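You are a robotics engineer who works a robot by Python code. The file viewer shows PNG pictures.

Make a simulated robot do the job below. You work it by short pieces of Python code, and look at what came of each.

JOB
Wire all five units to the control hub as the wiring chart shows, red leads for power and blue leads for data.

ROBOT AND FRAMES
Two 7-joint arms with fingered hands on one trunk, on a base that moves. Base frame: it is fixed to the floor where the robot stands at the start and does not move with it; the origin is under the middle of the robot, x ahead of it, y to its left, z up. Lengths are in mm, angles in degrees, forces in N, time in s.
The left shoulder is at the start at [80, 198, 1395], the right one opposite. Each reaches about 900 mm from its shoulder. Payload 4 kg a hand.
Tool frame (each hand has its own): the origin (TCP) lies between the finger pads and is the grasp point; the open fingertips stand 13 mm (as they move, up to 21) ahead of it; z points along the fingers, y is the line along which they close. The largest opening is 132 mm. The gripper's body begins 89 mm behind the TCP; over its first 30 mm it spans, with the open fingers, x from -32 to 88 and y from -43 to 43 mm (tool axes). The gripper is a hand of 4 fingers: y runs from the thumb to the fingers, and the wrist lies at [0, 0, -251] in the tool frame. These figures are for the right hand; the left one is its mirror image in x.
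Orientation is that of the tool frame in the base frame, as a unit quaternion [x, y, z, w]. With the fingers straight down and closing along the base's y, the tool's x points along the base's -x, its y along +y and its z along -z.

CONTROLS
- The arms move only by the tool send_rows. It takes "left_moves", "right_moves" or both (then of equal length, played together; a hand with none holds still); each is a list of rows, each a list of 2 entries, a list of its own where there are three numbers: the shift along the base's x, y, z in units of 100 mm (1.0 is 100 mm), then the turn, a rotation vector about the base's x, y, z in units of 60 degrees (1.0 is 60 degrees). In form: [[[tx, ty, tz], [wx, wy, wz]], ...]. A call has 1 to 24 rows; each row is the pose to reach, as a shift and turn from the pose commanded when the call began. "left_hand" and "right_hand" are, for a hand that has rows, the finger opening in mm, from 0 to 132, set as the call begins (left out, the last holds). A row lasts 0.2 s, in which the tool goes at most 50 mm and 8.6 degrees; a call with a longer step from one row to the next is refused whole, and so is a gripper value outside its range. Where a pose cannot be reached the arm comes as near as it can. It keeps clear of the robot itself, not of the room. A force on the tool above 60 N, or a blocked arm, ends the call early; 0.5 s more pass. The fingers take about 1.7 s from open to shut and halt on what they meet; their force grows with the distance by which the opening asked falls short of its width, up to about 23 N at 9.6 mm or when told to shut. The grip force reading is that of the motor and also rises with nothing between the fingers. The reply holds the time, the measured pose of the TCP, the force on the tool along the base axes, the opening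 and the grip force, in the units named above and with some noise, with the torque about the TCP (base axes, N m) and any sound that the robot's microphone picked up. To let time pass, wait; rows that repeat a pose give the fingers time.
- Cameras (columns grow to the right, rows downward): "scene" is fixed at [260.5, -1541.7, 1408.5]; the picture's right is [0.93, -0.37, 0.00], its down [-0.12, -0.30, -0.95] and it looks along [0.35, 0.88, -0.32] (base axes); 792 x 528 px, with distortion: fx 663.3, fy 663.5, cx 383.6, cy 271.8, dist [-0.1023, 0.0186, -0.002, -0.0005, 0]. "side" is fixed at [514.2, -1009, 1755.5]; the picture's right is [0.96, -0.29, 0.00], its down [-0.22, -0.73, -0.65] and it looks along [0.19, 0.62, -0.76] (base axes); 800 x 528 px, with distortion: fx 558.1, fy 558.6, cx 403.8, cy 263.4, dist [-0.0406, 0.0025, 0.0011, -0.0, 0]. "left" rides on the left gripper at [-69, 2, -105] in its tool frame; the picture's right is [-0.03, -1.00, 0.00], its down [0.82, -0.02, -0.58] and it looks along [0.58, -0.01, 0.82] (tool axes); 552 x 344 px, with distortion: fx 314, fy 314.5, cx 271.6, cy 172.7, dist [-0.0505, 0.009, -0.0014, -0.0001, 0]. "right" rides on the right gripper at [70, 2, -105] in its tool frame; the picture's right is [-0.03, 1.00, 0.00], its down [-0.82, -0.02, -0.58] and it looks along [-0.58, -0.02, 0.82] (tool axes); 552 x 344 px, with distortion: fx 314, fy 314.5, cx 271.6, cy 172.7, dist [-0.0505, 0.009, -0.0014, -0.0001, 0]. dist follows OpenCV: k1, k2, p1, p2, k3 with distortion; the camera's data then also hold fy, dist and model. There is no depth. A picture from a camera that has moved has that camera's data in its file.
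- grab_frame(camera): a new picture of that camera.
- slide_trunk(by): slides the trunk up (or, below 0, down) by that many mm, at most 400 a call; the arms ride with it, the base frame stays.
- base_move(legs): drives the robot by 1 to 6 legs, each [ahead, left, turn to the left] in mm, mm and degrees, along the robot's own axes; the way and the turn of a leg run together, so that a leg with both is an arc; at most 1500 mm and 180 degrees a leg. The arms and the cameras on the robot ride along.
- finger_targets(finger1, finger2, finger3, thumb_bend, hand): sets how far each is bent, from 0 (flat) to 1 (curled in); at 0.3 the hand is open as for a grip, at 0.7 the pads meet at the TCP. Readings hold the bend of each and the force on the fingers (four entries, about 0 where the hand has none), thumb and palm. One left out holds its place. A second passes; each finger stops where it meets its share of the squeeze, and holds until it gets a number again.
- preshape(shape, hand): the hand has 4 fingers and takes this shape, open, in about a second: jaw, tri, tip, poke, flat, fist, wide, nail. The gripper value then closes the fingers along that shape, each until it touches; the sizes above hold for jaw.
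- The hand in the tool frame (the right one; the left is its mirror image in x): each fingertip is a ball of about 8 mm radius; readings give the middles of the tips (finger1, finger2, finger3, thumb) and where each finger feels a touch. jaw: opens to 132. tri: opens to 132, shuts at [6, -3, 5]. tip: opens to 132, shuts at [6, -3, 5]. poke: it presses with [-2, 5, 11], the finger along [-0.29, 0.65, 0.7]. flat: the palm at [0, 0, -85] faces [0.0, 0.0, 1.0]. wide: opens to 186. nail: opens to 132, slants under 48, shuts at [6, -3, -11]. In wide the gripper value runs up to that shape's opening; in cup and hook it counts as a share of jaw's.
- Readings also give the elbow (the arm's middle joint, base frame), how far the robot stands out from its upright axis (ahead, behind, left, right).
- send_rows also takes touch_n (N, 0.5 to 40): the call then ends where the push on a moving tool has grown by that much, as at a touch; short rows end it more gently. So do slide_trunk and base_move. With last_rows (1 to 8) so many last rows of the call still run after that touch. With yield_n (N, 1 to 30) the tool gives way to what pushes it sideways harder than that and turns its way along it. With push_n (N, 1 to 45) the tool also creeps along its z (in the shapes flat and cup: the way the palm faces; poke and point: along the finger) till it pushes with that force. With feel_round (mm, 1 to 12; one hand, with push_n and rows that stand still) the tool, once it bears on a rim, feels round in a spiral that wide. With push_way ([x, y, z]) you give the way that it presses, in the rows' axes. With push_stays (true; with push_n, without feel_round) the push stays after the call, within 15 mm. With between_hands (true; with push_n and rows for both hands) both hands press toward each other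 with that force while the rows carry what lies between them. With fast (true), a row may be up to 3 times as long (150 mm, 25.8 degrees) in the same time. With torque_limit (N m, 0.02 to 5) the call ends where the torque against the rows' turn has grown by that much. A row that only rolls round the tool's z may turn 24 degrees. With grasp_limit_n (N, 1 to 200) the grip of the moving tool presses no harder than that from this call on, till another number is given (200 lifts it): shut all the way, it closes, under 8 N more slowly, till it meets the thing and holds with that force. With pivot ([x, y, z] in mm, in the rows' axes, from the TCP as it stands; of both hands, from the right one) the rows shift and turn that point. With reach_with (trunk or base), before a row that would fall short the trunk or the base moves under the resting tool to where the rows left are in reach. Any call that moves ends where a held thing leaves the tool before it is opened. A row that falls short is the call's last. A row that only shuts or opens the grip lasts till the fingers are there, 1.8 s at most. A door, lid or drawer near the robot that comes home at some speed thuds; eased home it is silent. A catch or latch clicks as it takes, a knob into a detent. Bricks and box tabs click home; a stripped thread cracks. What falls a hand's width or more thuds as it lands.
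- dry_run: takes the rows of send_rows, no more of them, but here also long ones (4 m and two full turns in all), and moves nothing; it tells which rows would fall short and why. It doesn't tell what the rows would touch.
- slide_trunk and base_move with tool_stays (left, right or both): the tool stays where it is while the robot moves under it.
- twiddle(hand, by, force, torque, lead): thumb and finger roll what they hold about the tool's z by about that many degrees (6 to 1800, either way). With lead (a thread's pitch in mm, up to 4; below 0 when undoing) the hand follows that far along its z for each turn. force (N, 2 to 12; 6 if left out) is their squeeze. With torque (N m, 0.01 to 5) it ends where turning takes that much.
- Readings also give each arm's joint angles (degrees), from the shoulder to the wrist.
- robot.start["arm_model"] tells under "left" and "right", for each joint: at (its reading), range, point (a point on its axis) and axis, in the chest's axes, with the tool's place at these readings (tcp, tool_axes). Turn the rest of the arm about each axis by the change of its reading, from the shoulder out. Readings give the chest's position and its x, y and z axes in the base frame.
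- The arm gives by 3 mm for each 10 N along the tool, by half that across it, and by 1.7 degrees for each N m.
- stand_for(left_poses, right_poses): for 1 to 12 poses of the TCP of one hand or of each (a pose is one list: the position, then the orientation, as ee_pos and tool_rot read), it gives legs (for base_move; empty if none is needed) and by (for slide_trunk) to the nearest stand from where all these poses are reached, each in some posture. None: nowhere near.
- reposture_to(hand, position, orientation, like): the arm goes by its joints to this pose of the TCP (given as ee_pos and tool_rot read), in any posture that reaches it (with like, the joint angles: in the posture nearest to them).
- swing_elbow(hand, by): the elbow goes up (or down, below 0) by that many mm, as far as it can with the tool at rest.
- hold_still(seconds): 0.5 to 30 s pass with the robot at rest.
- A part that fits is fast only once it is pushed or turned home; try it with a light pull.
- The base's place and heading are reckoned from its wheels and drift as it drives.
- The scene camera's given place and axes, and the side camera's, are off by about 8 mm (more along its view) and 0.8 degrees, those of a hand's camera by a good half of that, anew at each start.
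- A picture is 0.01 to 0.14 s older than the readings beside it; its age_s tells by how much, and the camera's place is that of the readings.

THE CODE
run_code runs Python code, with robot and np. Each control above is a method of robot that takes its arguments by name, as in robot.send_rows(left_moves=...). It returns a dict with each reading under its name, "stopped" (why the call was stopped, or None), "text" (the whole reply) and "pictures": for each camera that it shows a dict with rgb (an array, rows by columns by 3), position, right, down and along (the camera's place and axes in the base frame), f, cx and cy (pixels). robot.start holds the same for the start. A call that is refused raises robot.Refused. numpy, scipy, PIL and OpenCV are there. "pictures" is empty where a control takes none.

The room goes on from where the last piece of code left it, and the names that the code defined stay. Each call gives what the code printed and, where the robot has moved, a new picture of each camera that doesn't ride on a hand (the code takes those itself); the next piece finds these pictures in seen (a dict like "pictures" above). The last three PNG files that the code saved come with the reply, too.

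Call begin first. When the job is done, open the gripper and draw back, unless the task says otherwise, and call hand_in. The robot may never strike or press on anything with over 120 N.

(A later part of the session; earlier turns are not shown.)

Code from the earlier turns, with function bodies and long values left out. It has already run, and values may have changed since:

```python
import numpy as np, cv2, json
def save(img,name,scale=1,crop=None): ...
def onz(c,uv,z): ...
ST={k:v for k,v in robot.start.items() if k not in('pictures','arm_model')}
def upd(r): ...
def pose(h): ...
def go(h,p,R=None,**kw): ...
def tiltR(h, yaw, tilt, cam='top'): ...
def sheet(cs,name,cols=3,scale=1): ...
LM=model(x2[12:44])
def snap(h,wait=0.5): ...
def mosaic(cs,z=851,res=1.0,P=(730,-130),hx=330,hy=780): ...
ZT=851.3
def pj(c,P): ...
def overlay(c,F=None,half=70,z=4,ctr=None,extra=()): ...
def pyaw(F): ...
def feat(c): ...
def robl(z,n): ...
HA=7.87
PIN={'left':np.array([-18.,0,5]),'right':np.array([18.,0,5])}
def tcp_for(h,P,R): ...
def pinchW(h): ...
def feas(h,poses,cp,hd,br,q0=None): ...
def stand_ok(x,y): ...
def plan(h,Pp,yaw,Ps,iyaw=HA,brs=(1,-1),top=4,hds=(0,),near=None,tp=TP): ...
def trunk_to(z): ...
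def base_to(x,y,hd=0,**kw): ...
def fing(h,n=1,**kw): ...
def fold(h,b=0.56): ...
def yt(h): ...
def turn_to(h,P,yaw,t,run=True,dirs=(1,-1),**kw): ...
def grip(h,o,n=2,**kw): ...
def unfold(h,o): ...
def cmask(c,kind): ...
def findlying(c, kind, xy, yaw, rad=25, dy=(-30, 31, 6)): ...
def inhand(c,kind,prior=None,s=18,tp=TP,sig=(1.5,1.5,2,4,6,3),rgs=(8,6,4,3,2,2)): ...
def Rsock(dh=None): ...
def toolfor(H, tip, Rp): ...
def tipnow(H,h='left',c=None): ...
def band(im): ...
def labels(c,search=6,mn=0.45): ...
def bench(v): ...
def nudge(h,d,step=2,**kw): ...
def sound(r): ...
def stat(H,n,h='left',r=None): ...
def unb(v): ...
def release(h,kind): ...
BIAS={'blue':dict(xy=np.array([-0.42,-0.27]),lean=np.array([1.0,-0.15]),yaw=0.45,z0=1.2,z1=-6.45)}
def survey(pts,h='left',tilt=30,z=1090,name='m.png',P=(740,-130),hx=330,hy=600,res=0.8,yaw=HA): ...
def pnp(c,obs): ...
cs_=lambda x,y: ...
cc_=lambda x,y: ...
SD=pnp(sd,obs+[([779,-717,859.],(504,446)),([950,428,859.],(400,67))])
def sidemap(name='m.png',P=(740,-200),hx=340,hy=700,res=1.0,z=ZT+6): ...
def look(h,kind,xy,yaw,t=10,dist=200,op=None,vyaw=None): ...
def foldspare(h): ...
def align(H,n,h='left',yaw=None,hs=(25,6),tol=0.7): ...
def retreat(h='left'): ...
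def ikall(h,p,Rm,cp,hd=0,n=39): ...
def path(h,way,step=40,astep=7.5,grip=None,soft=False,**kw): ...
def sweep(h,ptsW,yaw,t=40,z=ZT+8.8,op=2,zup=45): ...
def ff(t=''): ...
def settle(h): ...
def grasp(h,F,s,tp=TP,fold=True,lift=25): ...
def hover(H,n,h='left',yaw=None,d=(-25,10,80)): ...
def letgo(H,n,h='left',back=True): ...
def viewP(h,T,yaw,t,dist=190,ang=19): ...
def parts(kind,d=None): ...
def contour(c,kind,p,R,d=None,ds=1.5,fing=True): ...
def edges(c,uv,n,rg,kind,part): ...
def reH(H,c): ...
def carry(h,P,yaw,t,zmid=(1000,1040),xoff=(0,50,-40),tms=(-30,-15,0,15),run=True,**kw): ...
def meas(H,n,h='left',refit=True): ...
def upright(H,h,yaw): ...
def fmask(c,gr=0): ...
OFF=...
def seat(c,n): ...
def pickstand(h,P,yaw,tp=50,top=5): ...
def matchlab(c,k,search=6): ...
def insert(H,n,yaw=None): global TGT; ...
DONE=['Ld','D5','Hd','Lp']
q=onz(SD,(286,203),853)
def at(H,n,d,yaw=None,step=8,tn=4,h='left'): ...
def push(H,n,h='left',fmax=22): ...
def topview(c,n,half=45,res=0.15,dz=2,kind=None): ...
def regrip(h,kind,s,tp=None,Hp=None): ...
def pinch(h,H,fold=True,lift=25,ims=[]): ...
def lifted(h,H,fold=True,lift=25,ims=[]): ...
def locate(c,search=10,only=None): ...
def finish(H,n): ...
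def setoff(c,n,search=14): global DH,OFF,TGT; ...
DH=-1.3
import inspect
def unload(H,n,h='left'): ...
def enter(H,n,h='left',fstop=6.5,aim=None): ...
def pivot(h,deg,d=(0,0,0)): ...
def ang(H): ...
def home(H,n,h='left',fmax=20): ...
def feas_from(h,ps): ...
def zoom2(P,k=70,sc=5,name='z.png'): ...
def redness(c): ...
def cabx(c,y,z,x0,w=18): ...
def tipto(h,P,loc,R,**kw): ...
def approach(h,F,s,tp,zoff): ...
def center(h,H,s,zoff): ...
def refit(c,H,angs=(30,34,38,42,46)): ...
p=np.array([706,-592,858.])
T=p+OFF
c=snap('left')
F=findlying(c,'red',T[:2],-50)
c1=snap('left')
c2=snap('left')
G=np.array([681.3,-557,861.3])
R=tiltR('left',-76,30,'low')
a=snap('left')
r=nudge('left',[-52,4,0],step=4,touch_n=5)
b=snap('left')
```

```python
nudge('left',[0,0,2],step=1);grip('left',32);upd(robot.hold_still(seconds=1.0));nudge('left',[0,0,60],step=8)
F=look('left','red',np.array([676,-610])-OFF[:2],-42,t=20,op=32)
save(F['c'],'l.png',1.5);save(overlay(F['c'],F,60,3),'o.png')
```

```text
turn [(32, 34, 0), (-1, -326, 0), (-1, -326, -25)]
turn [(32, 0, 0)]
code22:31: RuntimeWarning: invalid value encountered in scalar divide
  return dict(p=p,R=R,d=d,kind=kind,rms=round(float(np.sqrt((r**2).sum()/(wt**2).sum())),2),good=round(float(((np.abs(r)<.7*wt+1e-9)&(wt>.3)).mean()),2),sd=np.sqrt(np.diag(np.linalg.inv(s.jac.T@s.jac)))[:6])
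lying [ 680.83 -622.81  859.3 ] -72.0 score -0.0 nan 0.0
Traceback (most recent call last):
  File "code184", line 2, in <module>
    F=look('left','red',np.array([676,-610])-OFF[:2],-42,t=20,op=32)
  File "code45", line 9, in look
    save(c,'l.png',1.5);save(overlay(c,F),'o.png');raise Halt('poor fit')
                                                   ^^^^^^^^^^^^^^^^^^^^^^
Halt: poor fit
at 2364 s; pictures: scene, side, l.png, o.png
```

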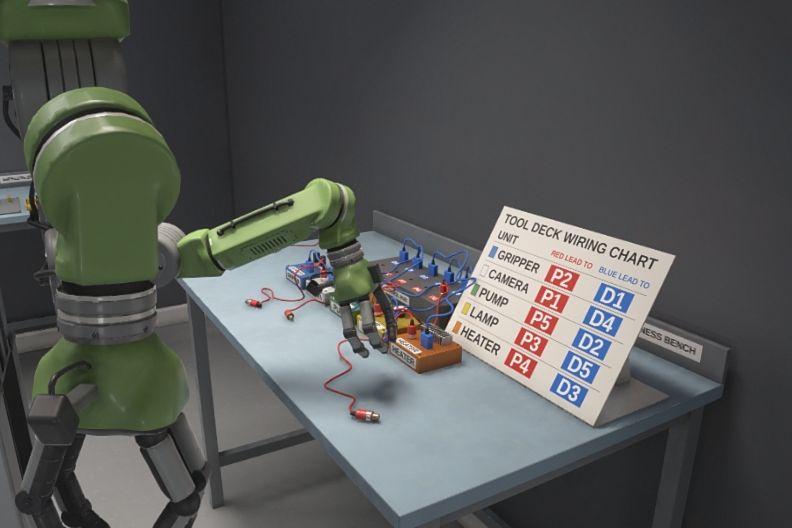

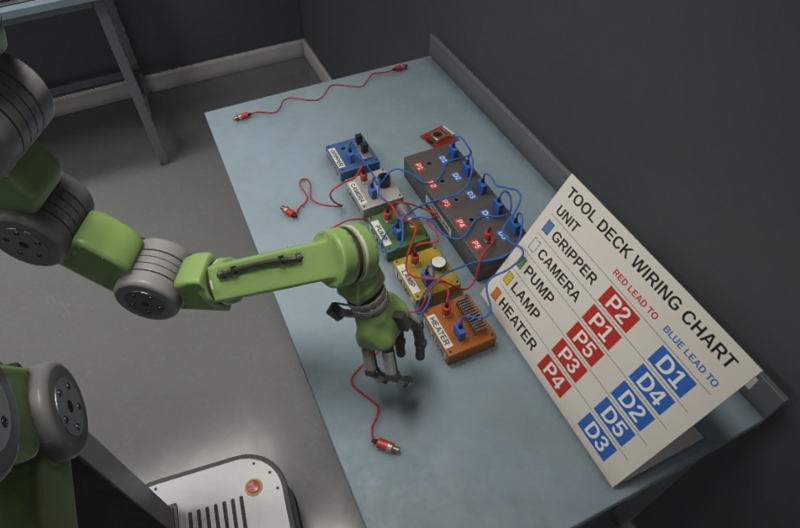

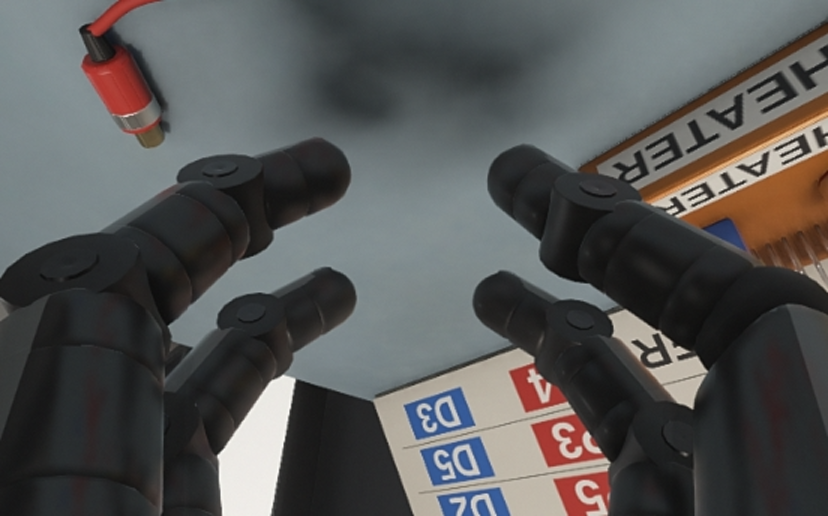

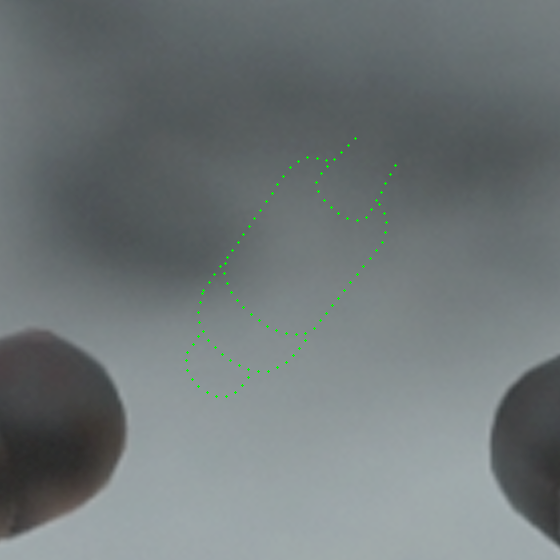

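```python
c=snap('left',0.2);q=onz(c,(95,82),859);upd(robot.hold_still(seconds=1.5));c2=snap('left',0);print(q,np.abs(c['rgb'][:110,40:130].astype(int)-c2['rgb'][:110,40:130]).mean())
F=findlying(c2,'red',q[:2],-35)
F=look('left','red',F['p'][:2]-OFF[:2],pyaw(F),t=20,op=32)
save(F['c'],'l.png',1.5);save(overlay(F['c'],F,60,3),'o.png')
```

```text
Traceback (most recent call last):
  File "code185", line 1, in <module>
    c=snap('left',0.2);q=onz(c,(95,82),859);upd(robot.hold_still(seconds=1.5));c2=snap('left',0);print(q,np.abs(c['rgb'][:110,40:130].astype(int)-c2['rgb'][:110,40:130]).mean())
  File "code16", line 3, in snap
    if wait: upd(robot.hold_still(seconds=wait))
                 ~~~~~~~~~~~~~~~~^^^^^^^^^^^^^^
Refused: 0.2 is not a number from 0.5 to 30
at 2364 s; pictures: none, as the robot has not moved
```

```python
c=snap('left',0.5);q=onz(c,(95,82),859);c2=snap('left',1.5);print(q,np.abs(c['rgb'][:110,40:130].astype(int)-c2['rgb'][:110,40:130]).mean())
F=findlying(c2,'red',q[:2],-35)
F=look('left','red',F['p'][:2]-OFF[:2],pyaw(F),t=20,op=32)
save(F['c'],'l.png',1.5);save(overlay(F['c'],F,60,3),'o.png')
```

```text
[ 609.78 -692.74  859.  ] 11.746296296296297
lying [ 608.94 -691.33  859.78] -38.9 score 0.93 0.32 0.73
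turn [(30, 3, 0)]
turn [(32, 0, 0)]
lying [ 608.21 -690.9   859.8 ] -40.2 score 0.88 0.37 0.79
at 2371 s; pictures: scene, side, l.png, o.png
```

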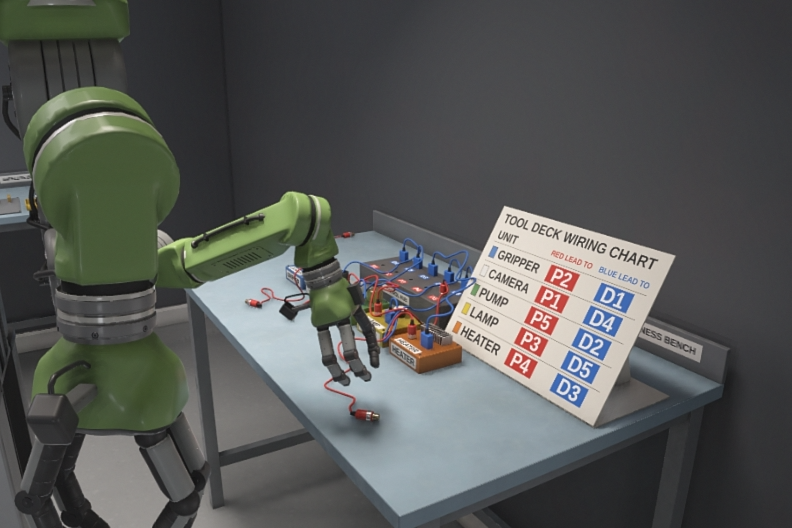

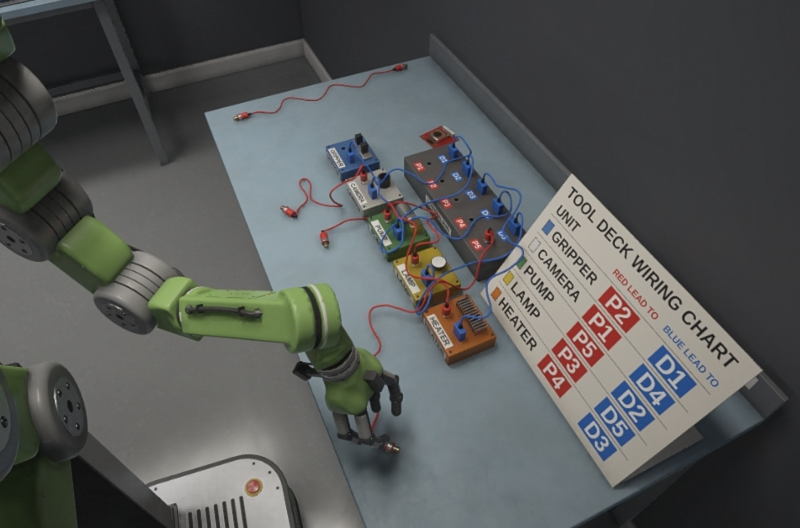

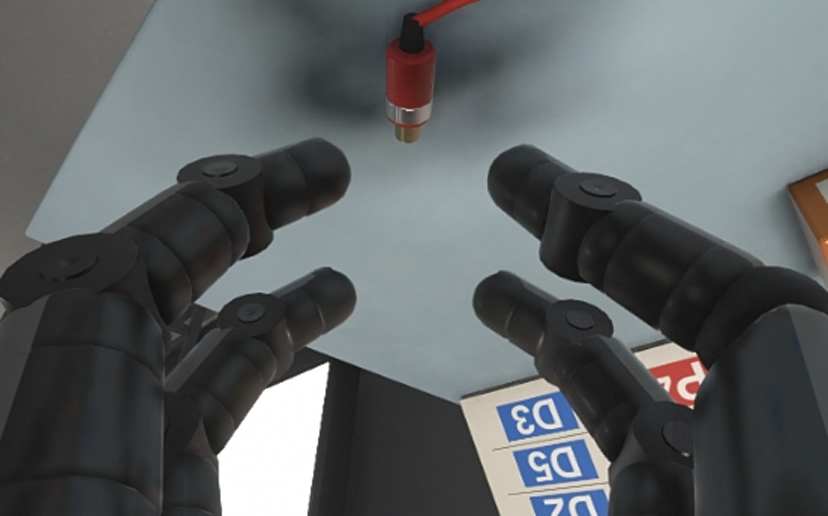

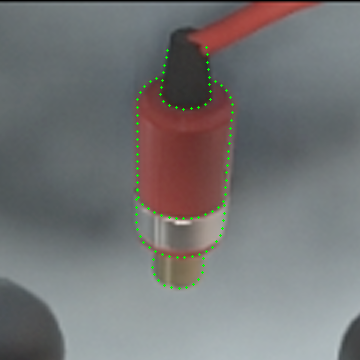

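```python
pp=F['p'].copy();nudge('left',[60,0,50],step=15)
base_to(80,-590)
F=look('left','red',pp[:2]-OFF[:2],-40,t=20,op=32)
H=grasp('left',F,21,53);print(ST['left_finger forces'],ST['left_elbow'])
```

```text
base [81.4, -586.6, -0.4] chest [77.5, -591.4, 1385.5]
turn [(42, -1, 0)]
lying [ 607.23 -692.21  860.11] -40.3 score 0.88 0.39 0.78
turn [(31, 0, 0)]
pre [-1.2   1.9   0.12] -40.4 0.49 0.68
down False [-0.05 -0.76 -0.99] [0.1, 0.0, 0.0, 0.2, 0.0, 0.1]
inhand pinch in plug [ -0.69  -0.78 -19.09] ang 36.5 side -0.4 roll -0.6 0.53 0.7 [0.06 0.05 0.27 0.28 0.23 1.72]
inhand pinch in plug [ -0.88  -0.34 -20.73] ang 36.3 side -0.5 roll -0.9 0.53 0.72 [0.06 0.06 0.29 0.3  0.24 1.72]
grip [21.2, 0.0, 0.1, 0.0, 22.4, 0.1] 23.2 [-17.8, 13.4, 5.0] [-18.9, -13.1, 5.2] 4.8 -5.2
grip [21.0, 0.1, 0.0, 0.1, 21.5, 0.1] 23.5 [-17.8, 13.4, 5.0] [-18.9, -13.1, 5.2] 4.8 -5.2
fold [18.3, 8.1, -15.1] [20.7, 0.1, 0.0, 0.0, 20.6, 0.0]
inhand pinch in plug [ -1.35  -0.95 -19.59] ang 38.4 side -1.4 roll 0.3 0.43 0.7 [0.06 0.08 0.25 0.38 0.29 2.47]
[20.7, 0.1, 0.1, 0.1, 20.5, 0.0] [175.7, -398.4, 1057.4]
at 2406 s; pictures: scene, side, o.png
```

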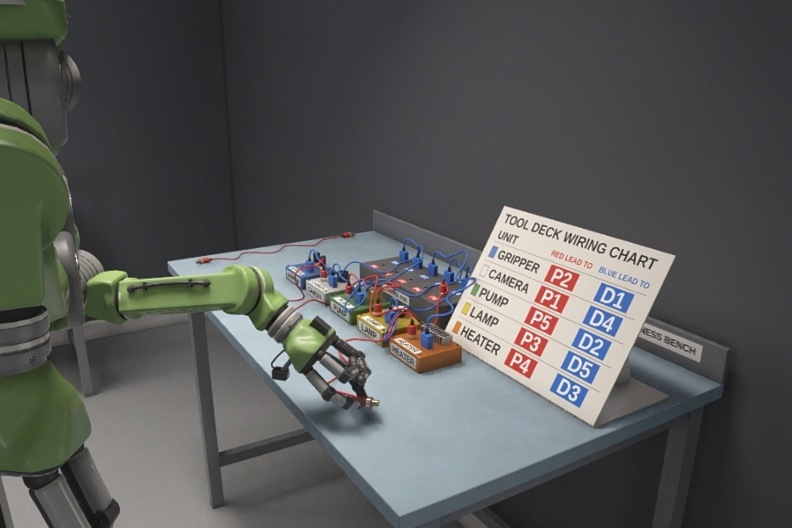

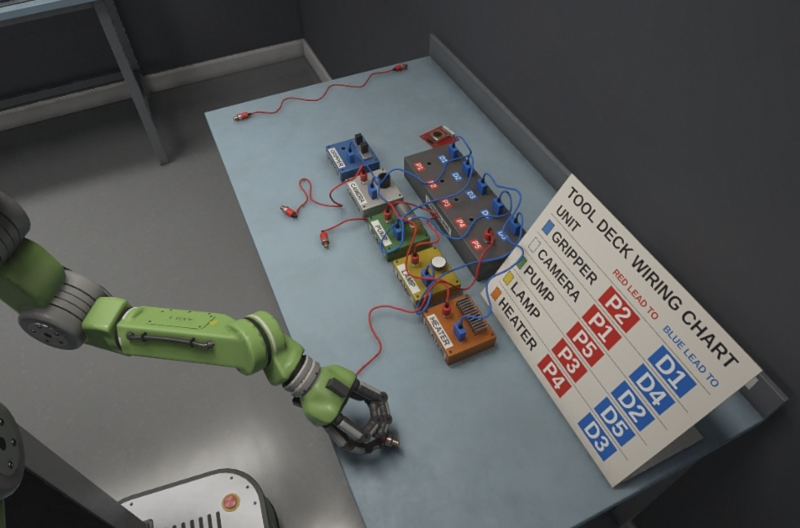

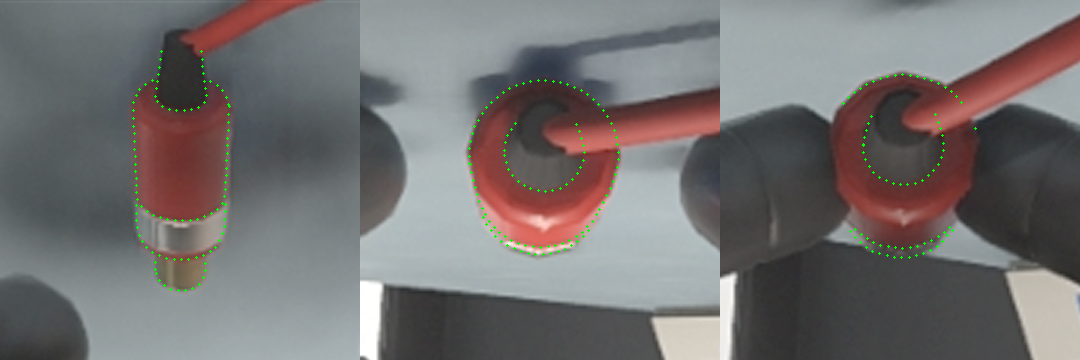

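```python
go('left',pose('left')[0]+[50,100,90],step=12)
OFF[:2]=[18,-37]
carry('left',LM['P4']+OFF+unb([-110,-20,160]),HA+180,-38,zmid=(1040,1070))
print(ST['left_finger forces'],ST['left_wrist_force'])
go('left',tcp_for('left',LM['P4']+OFF+unb([-35,10,115]),pose('left')[1]),step=12,touch_n=4);c=snap('left');TGT='P4'
H=refit(c,H);setoff(c,'P4');save(c,'l.png',1.5);save(overlay(c,H,60,3),'o.png');zoom2([820,-330,950],90,4)
```

```text
carry [[25.8, 228.6, 15.0, 1040.0, 0.0, 0.2], [21.4, 228.6, 15.0, 1040.0, 0.0, 0.0]]
[20.4, 0.0, 0.1, 0.0, 20.3, 0.0] [0.6, 0.0, -0.5]
30 35.7 [ -2.58  -0.63 -19.29] 0.47 0.69
34 38.6 [ -2.9   -0.43 -19.72] 0.82 0.4
38 38.6 [ -2.93  -0.5  -19.87] 0.79 0.4
42 55.5 [ -0.19   0.52 -19.66] 0.38 0.81
46 55.6 [ -0.25   0.54 -19.74] 0.37 0.8
seen {'P1': [25.13, -33.97], 'P2': [22.61, -34.23]}
labels {'P1': ([25.06, -33.04], 0.84), 'D1': ([25.36, -35.65], 0.8), 'P2': ([22.5, -33.38], 0.76), 'D2': ([22.76, -35.79], 0.87), 'D3': ([20.25, -36.1], 0.77), 'P4': ([17.52, -35.0], 0.71), 'D4': ([17.53, -35.02], 0.82)}
OFF [ 17.51 -35.04   0.  ] DH -2.23
at 2427 s; pictures: scene, side, l.png, o.png, z.png
```

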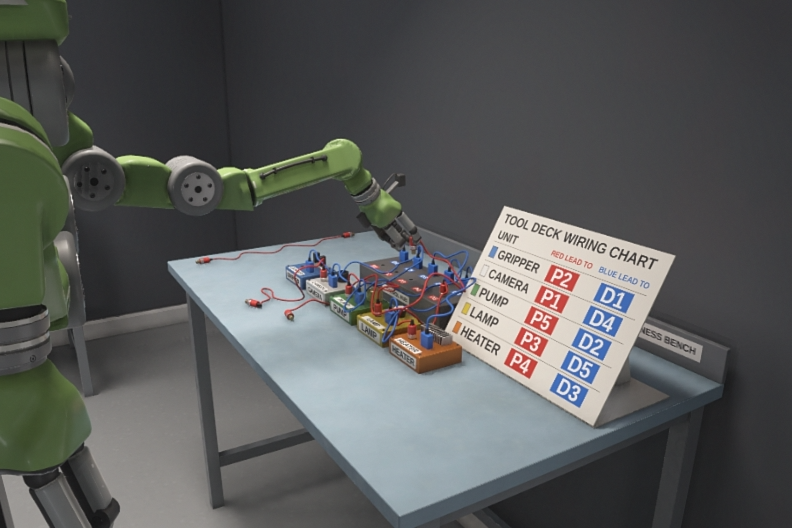

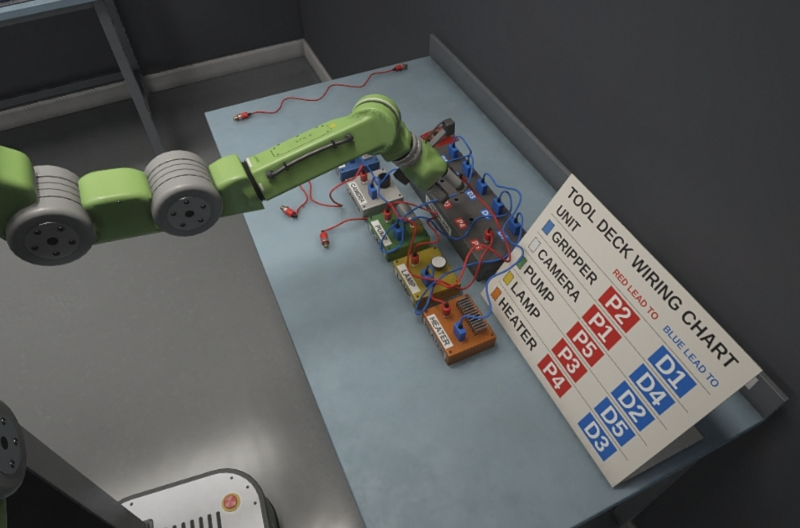

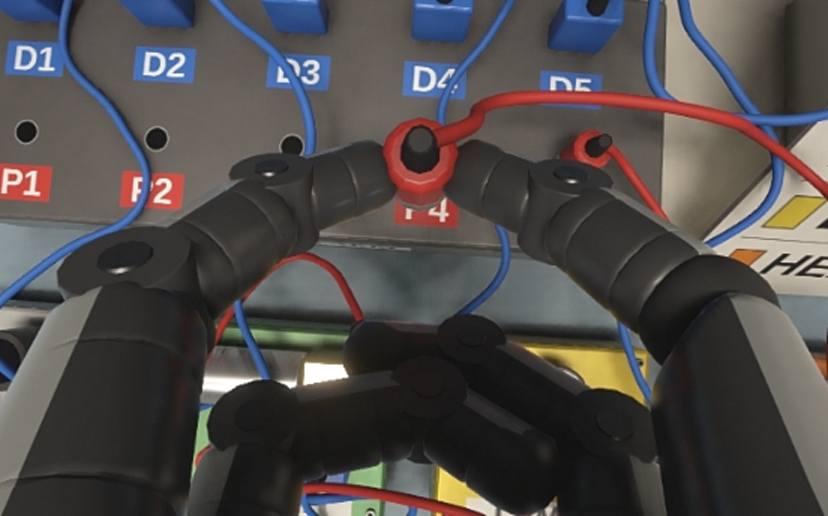

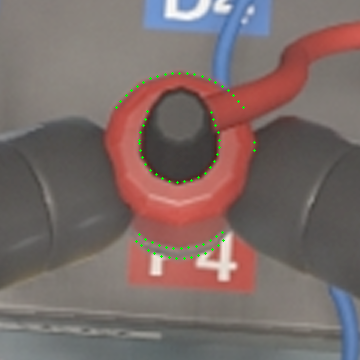

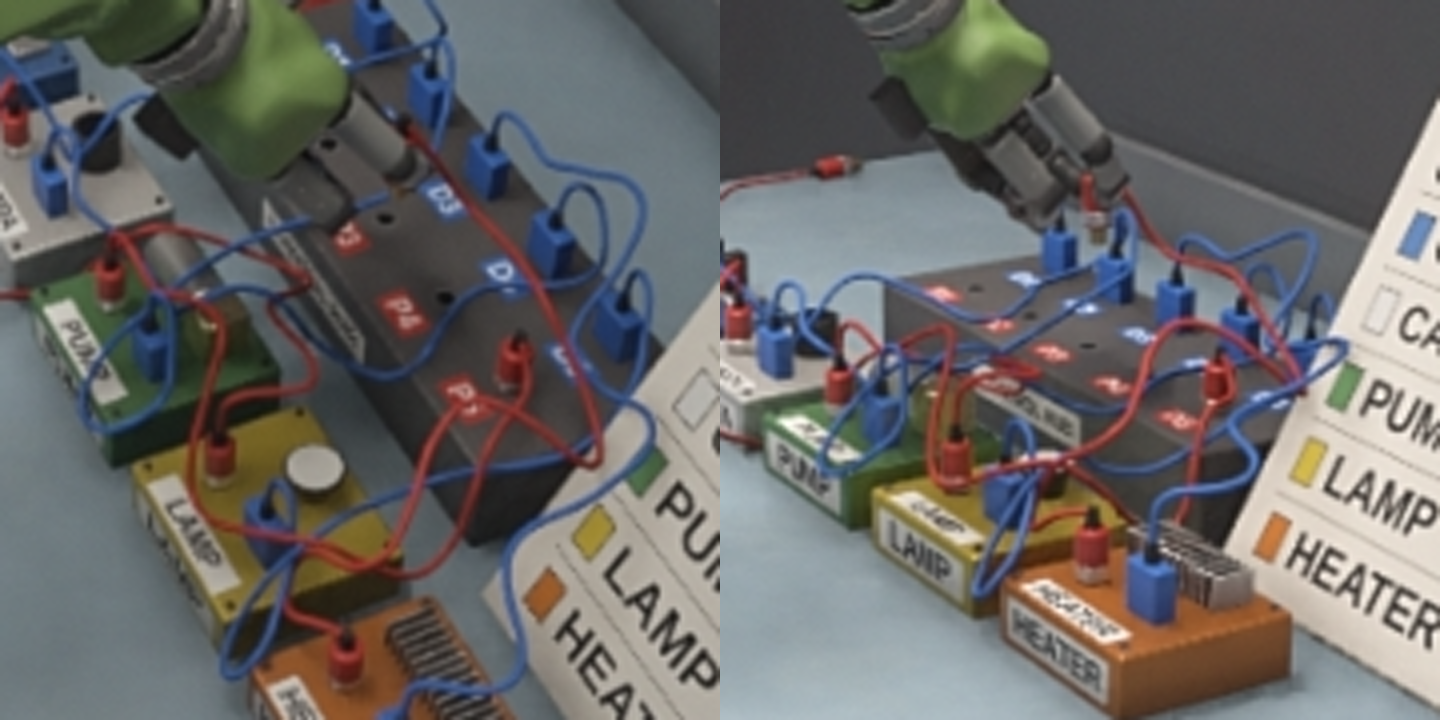

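```python
bias=unb([*BIAS['red']['xy'],0])
go('left',*toolfor(H,LM['P4']+OFF+bias+unb([-5,4,30]),upright(H,'left',HA+DH)),step=20)
r=go('left',*toolfor(H,LM['P4']+OFF+bias+[0,0,5],upright(H,'left',HA+DH)),step=8,touch_n=4,soft=True)
H,e,c=meas(H,'P4');print(H['Rl'].inv().apply(PIN['left']-H['pl']),r['stopped'])
save(c,'l.png',1.5);save(overlay(c,H,60,3),'o.png')
```

```text
err [0.2 1.8 3.1] lab 0.87 lean [0.2 0.4]  F [-0.2  0.2 -0.2] s -19.8 ang 38.6 fit 0.75 ff [21  0  0  0 20]
[ -3.11  -0.24 -19.81] None
at 2430 s; pictures: scene, side, l.png, o.png
```

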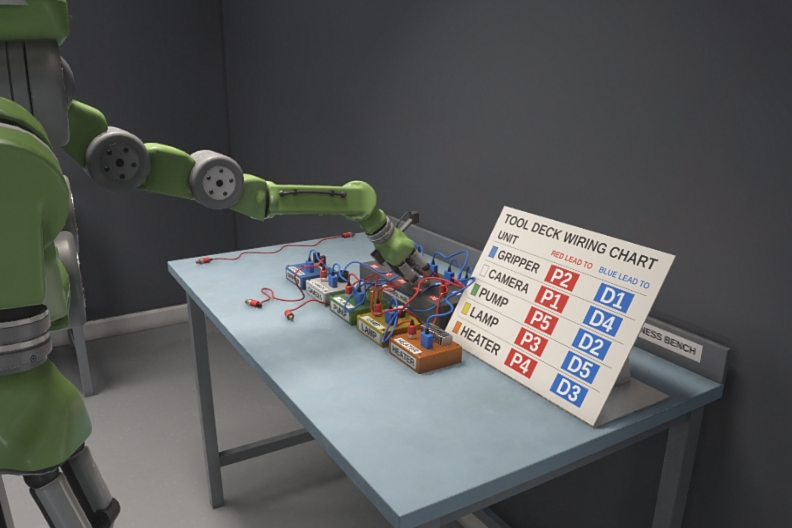

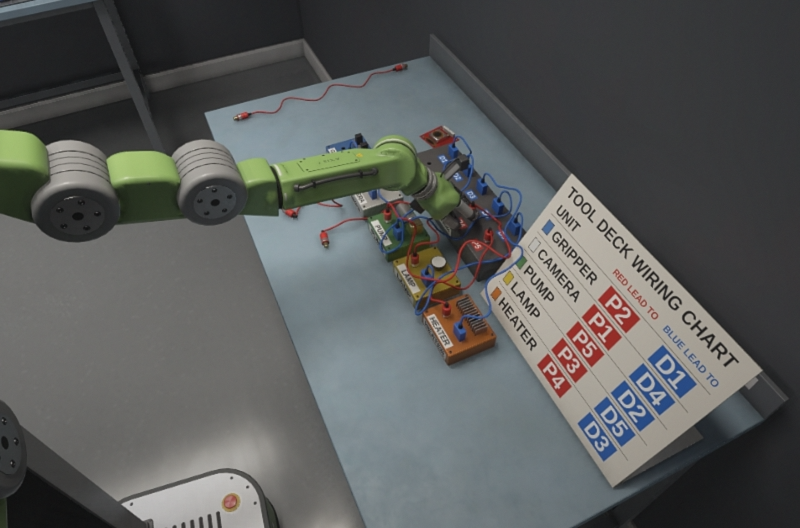

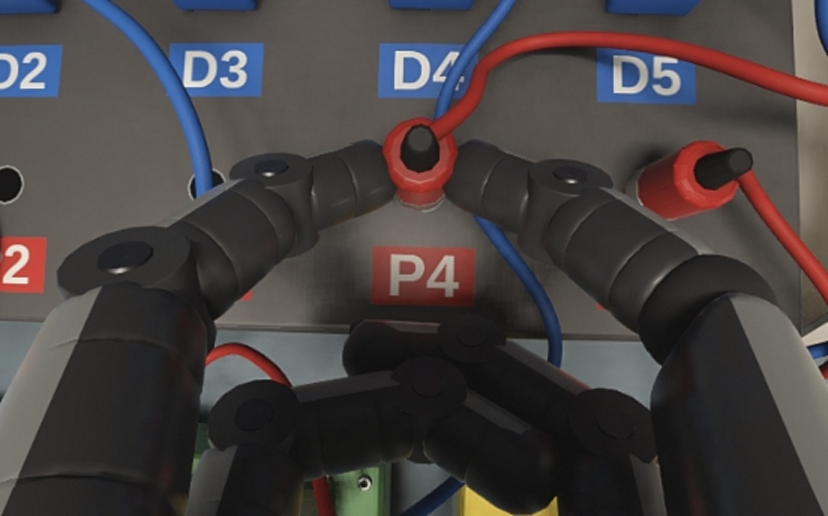

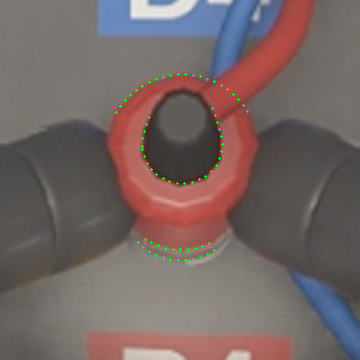

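```python
d=BIAS['red']['xy']+[0.2,0]-e[:2];nudge('left',unb([d[0],d[1],0.5]),step=2)
H,e=enter(H,'P4',aim=(-0.5,0.3));print(H['Rl'].inv().apply(PIN['left']-H['pl']))
if e[2]<-1.5:
    H,ok=home(H,'P4');print(ok,H['Rl'].inv().apply(PIN['left']-H['pl']))
```

```text
err [-0.4  0.1  3.8] lab 0.88 lean [0.1 0.6]  F [-0.2  0.1  0. ] s -19.9 ang 38.6 fit 0.75 ff [20  0  0  0 20]
  err [-0.8  0.   2. ] lab 0.85 lean [0.6 0.1]  F [ 0.3 -0.6  0.5] s -20.0 ang 38.1 fit 0.76 ff [20  0  0  0 21]
  err [-0.6  0.  -0.2] lab 0.82 lean [ 0.2 -0.5]  F [-0.3 -0.7  2.7] s -20.0 ang 38.7 fit 0.76 ff [21  0  0  0 21]
  err [-0.6  0.  -1.3] lab 0.82 lean [ 0.2 -0.9]  F [-0.5 -1.   3.3] s -20.1 ang 38.7 fit 0.76 ff [21  0  0  0 22]
  err [-0.7  0.1 -1.4] lab 0.81 lean [-0.  -0.7]  F [-0.7 -0.6  4. ] s -20.1 ang 39.1 fit 0.74 ff [21  0  0  0 22]
  err [-0.8 -0.1 -3.1] lab 0.83 lean [ 0.6 -1.2]  F [-0.9 -0.4  5.2] s -20.2 ang 38.4 fit 0.77 ff [21  0  0  0 22]
  err [-0.6 -0.  -3.5] lab 0.8 lean [-1.7 -1.5]  F [-1.2 -0.6  6.2] s -20.1 ang 40.8 fit 0.72 ff [22  0  0  0 22]
  err [-0.6  0.1 -3.9] lab 0.8 lean [-1.5 -0.7]  F [-1.1  0.2  7. ] s -20.1 ang 40.8 fit 0.73 ff [22  0  0  0 22]
[ -3.39   0.12 -20.1 ]
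  err [-0.6 -0.  -3.2] lab 0.8 lean [-1.6 -0.7]  F [-1.7  0.3  7.1] s -20.1 ang 40.8 fit 0.73 ff [22  0  0  0 22]
  err [-0.8  0.  -4. ] lab 0.82 lean [-0.5 -0.5]  F [-1.5  0.5 10. ] s -20.0 ang 40.1 fit 0.74 ff [23  0  0  0 22]
  err [ -0.7   0.1 -10.4] lab 0.83 lean [-0.2 -0.1]  F [-0.6  1.   9.1] s -20.0 ang 39.7 fit 0.75 ff [23  0  0  0 22]
  err [ -0.7   0.1 -10. ] lab 0.81 lean [-0.7  0.1]  F [-1.8  1.5 11.2] s -19.9 ang 40.4 fit 0.73 ff [24  0  0  0 23]
  err [-0.7  0.  -9.8] lab 0.81 lean [-1.  -0.1]  F [-4.3  1.2 14.7] s -19.7 ang 41.0 fit 0.74 ff [26  0  0  0 24]
  err [ -0.6   0.2 -10.5] lab 0.82 lean [-0.9  0.3]  F [-2.5  0.5 17.1] s -19.6 ang 41.1 fit 0.72 ff [25  0  0  0 25]
  err [ -0.6   0.3 -10.9] lab 0.83 lean [-1.   0.3]  F [-3.3  0.2 19.6] s -19.4 ang 41.6 fit 0.69 ff [26  0  0  0 26]
  err [ -0.7   0.2 -10.4] lab 0.86 lean [-1.2  0.3]  F [-2.2  1.4 21.2] s -19.2 ang 42.0 fit 0.67 ff [26  0  0  0 25]
NOT HOME
False [ -4.06   0.46 -19.19]
at 2452 s; pictures: scene, side, l.png, o.png
```

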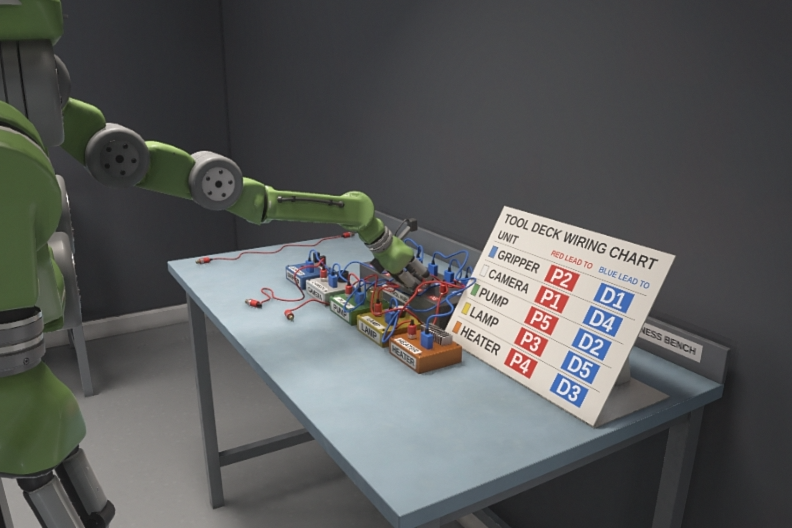

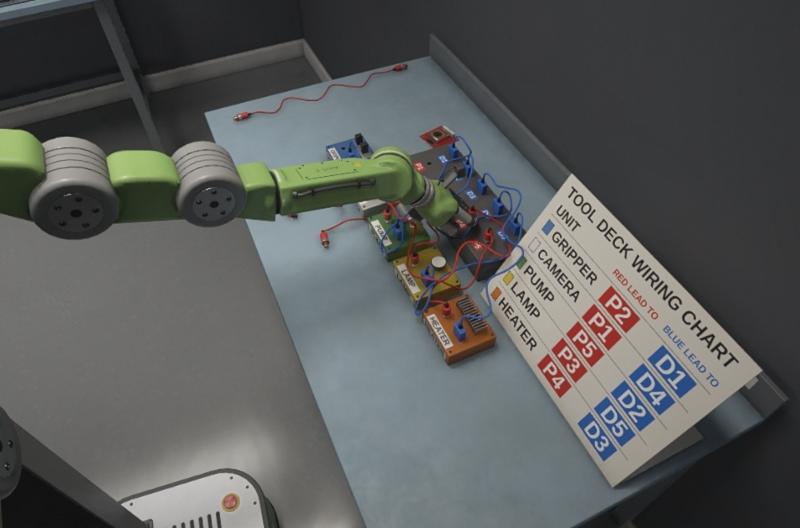

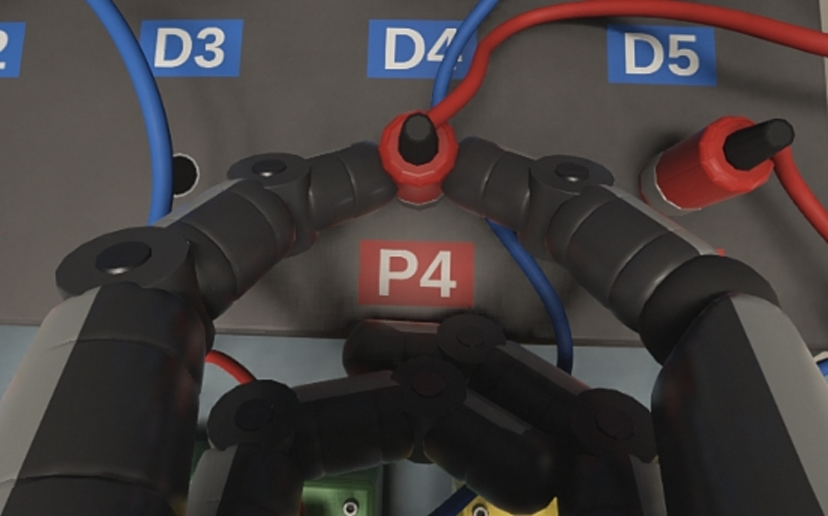

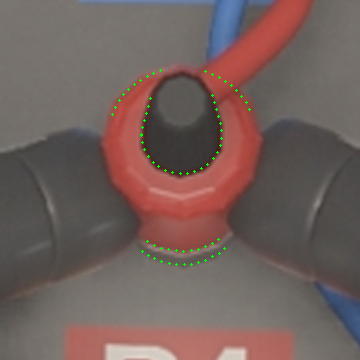

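```python
H=unload(H,'P4');DONE.append('P4');letgo(H,'P4')
turn_to('left',LM['P4']+OFF+unb([-85,15,80]),HA+180,-58);c=snap('left');setoff(c,'P4',6)
Fs=[seat(c,n) for n in('P4','P5')];save(c,'l.png',1.5);save(np.hstack([overlay(c,f,45,5) for f in Fs]),'o.png')
```

```text
err [-0.7  0.2 -9.6] lab 0.88 lean [-0.9  0.3]  F [ 0.8  1.3 14.6] s -19.1 ang 41.0 fit 0.71 ff [25  0  0  0 24]
  err [-0.7  0.2 -9.5] lab 0.89 lean [-0.3  0.2]  F [ 2.7 -0.9  6.3] s -19.1 ang 39.6 fit 0.76 ff [22  0  0  0 22]
  err [-0.5  0.3 -8.6] lab 0.91 lean [0.5 0.3]  F [ 3.  -0.5  2.7] s -19.2 ang 38.5 fit 0.77 ff [21  0  0  0 21]
  err [-0.5  0.2 -9.1] lab 0.91 lean [0.5 0.4]  F [2.5 0.5 1.5] s -19.2 ang 38.4 fit 0.77 ff [22  0  0  0 21]
  err [-0.5  0.2 -8.9] lab 0.91 lean [0.6 0.3]  F [ 1.9 -0.7 -0.7] s -19.3 ang 38.0 fit 0.76 ff [21  0  0  0 21]
open [-17.5, 26.2, 5.0] [-18.9, -24.5, -0.8] [0.1, 0.1, 0.1, 0.0, 0.0, 0.0] []
None [] [0.05, 0.27, 0.22]
turn [(43, 2, 0)]
seen {'P2': [23.2, -34.33]}
labels {'P2': ([22.99, -33.45], 0.73), 'D2': ([23.45, -35.85], 0.86), 'D3': ([20.95, -36.37], 0.74), 'P4': ([18.06, -35.34], 0.97), 'D5': ([15.92, -37.16], 0.8)}
OFF [ 18.14 -35.22   0.  ] DH -2.23
P4 shoulder [-0.66  0.13 -0.46] lean [-1.97  0.83] 0.67 0.97
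P5 shoulder [-1.84 -0.91 -0.76] lean [-1.75  3.01] 0.62 0.09
at 2471 s; pictures: scene, side, l.png, o.png
```

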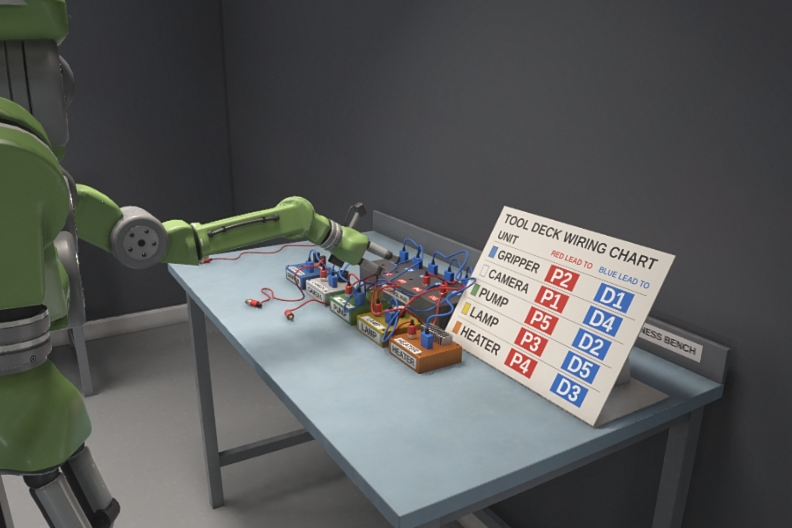

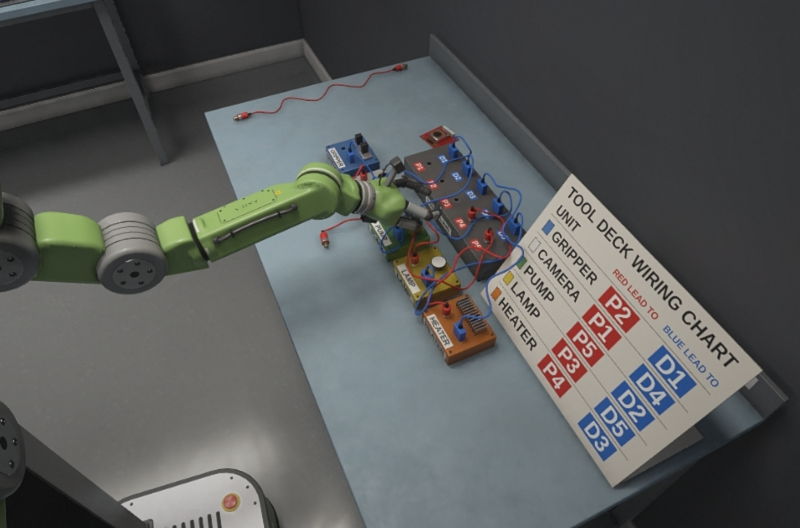

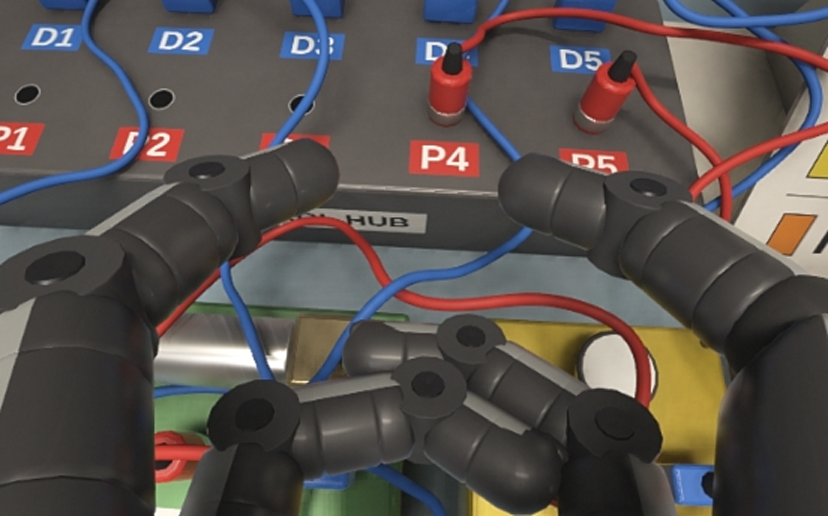

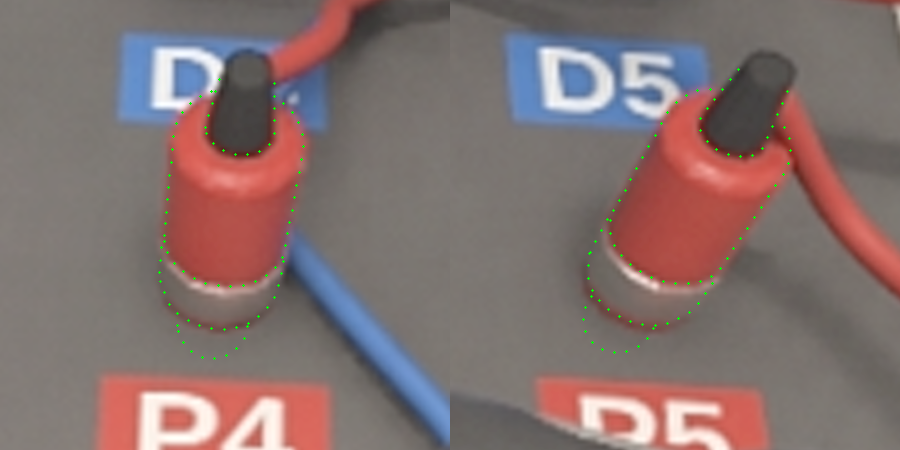

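```python
HEARD=[]
_upd0=upd
def upd(r):
    r=_upd0(r)
    s=sound(r)
    if s: HEARD.append((r.get('time'),s))
    return r
src=inspect.getsource(home).replace("s=sound(r);H,e,c=meas(H,n,h)","H,e,c=meas(H,n,h);s=[x for t,l in HEARD[n0:] for x in l]").replace("piv=0;","piv=0;n0=len(HEARD);")
exec(src)
turn_to('left',[760,-250,1080],HA+180,-30);unfold('left',32)
print(onz(SD,(283,207),859),onz(SD,(296,214),859),onz(SD,(325,233),859),onz(SD,(327,246),859))
p=np.array([527,-63,858.])
res=plan('left',p+OFF,125,LM['P1']+OFF,iyaw=HA,brs=(-1,),top=10,tp=53)
```

```text
turn [(45, 0, 0)]
[522.85 -60.89 859.  ] [547.21 -91.71 859.  ] [ 597.42 -167.76  859.  ] [ 593.73 -206.08  859.  ]
left br -1 cands 45 [(26.5, 41, 200, -640, 1380, 0, -1, 1), (25.0, 30, 150, -570, 1420, 0, -1, 1), (23.2, 28, 150, -640, 1380, 0, -1, 1), (22.5, 38, 150, -570, 1380, 0, -1, 1), (19.0, 36, 200, -710, 1330, 0, -1, 1), (16.1, 16, 100, -570, 1380, 0, -1, 1), (15.7, 31, 200, -500, 1420, 0, -1, 1), (15.7, 29, 200, -710, 1380, 0, -1, 1), (14.1, 36, 150, -640, 1330, 0, -1, 1), (13.6, 27, 100, -500, 1380, 0, -1, 1)]
at 2481 s; pictures: scene, side
```

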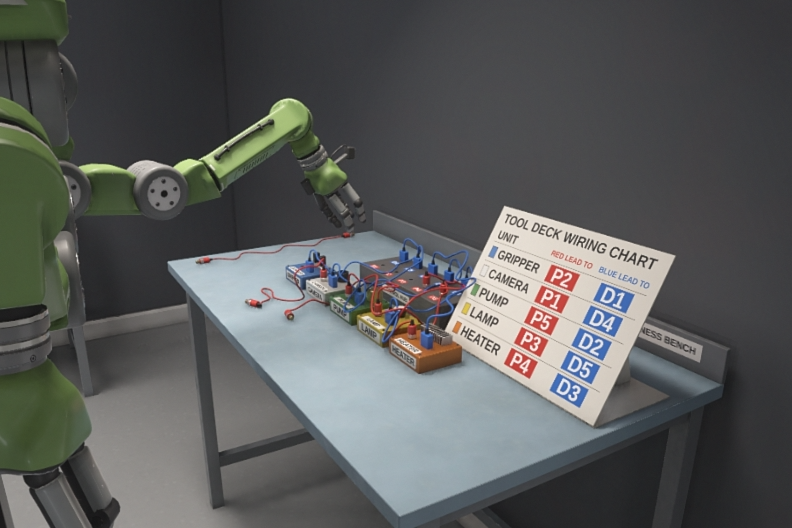

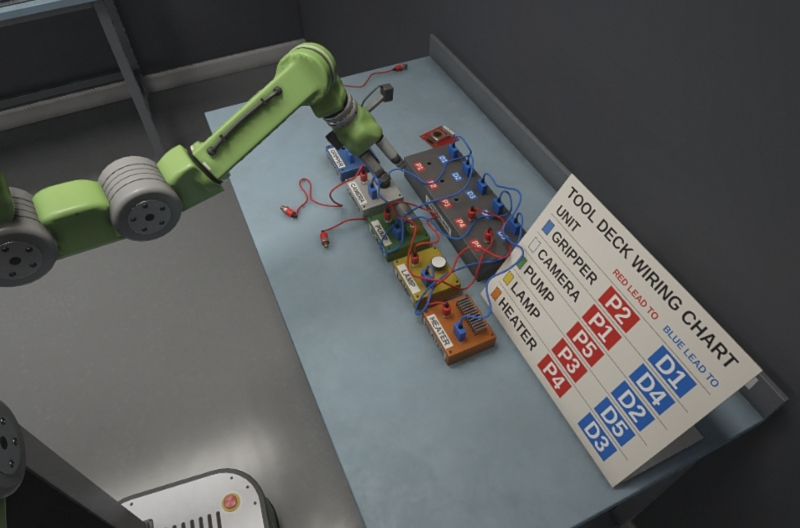

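```python
turn_to('left',[640,-100,1080],HA+165,-25)
trunk_to(1400);base_to(170,-600)
OFF[:2]=[24,-24];T=p+OFF;grip('left',28)
carry('left',viewP('left',T,125,20)+[0,0,70],125,20,zmid=(1060,1100))
F=look('left','red',p[:2],125,t=20,op=28)
save(F['c'],'l.png',1.5);save(overlay(F['c'],F,60,3),'o.png')
```

```text
turn [(32, -15, 0)]
base [175.9, -602.5, -0.4] chest [176.6, -601.9, 1399.3]
carry [[20.8, -48.0, -30.0, 1060.0, 50.0, 0.0], [19.7, -48.0, -30.0, 1060.0, 50.0, 0.2]]
turn [(24, 0, 0)]
lying [550.12 -85.66 859.23] 121.6 score 0.83 0.35 0.77
at 2495 s; pictures: scene, side, l.png, o.png
```

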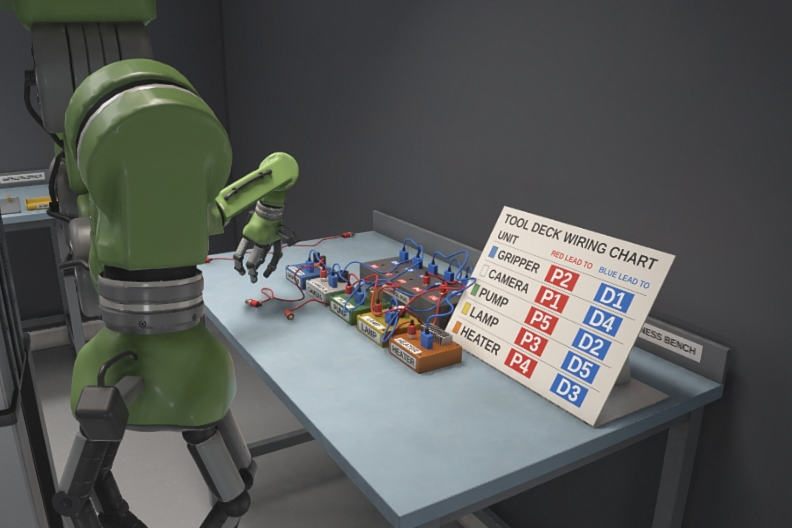

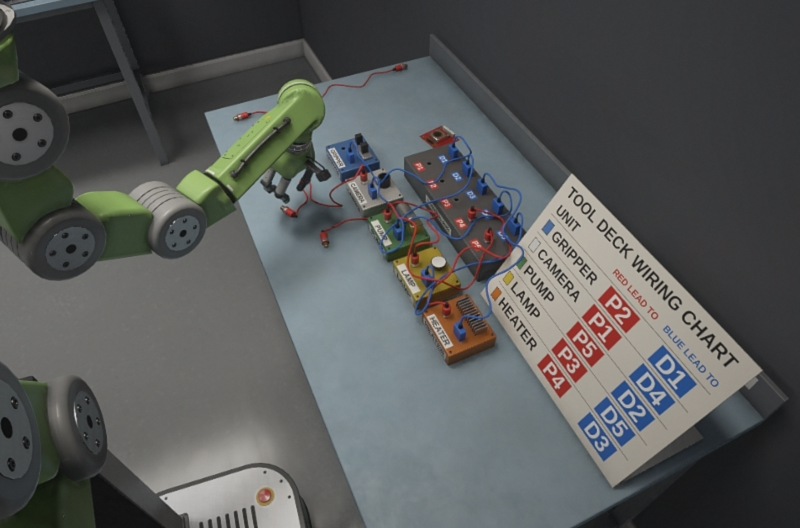

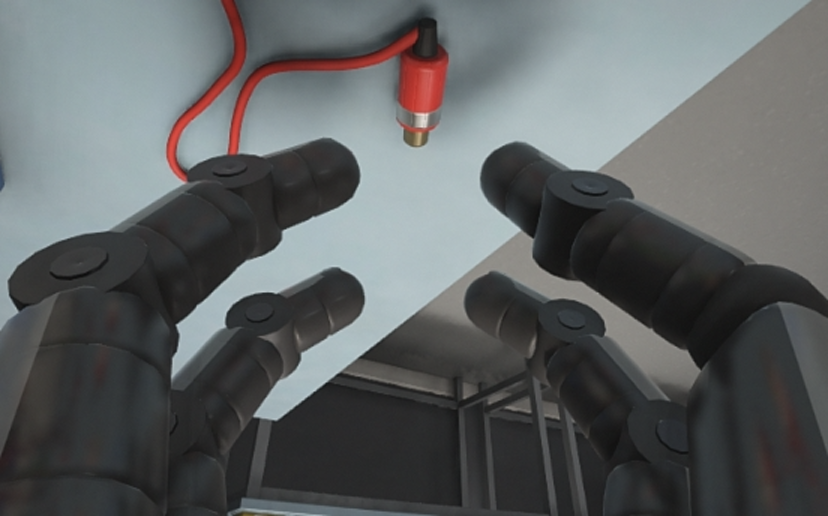

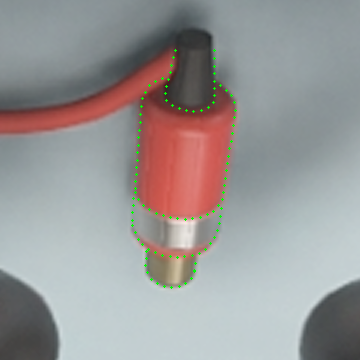

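```python
save(mosaic([F['c']],ZT+2.5,0.2,F['p'][:2],70,80),'m.png')
H=approach('left',F,7,51,-1.1)
```

```text
turn [(32, -3, 0)]
pre [ 0.66 -2.28  1.39] 121.7 0.51 0.66
down False [-0.51  1.14 -0.7 ] [0.1, 0.1, 0.0, 0.0, 0.1, 0.0]
inhand pinch in plug [-0.71 -0.37 -3.81] ang 39.1 side -0.3 roll -0.6 0.53 0.71 [0.06 0.03 0.21 0.19 0.23 1.56]
inhand pinch in plug [-0.93 -0.55 -6.18] ang 39.0 side -0.4 roll -0.1 0.52 0.7 [0.06 0.04 0.22 0.2  0.23 1.6 ]
[554.45 -93.35 860.52] [0.08, -0.15, 0.1] [0.0, 0.1, 0.1, 0.0, 0.0, 0.0] [[ 573.48  -81.53  860.53]
 [ 536.07 -104.7   859.94]]
at 2504 s; pictures: scene, side, m.png, l.png, o.png
```

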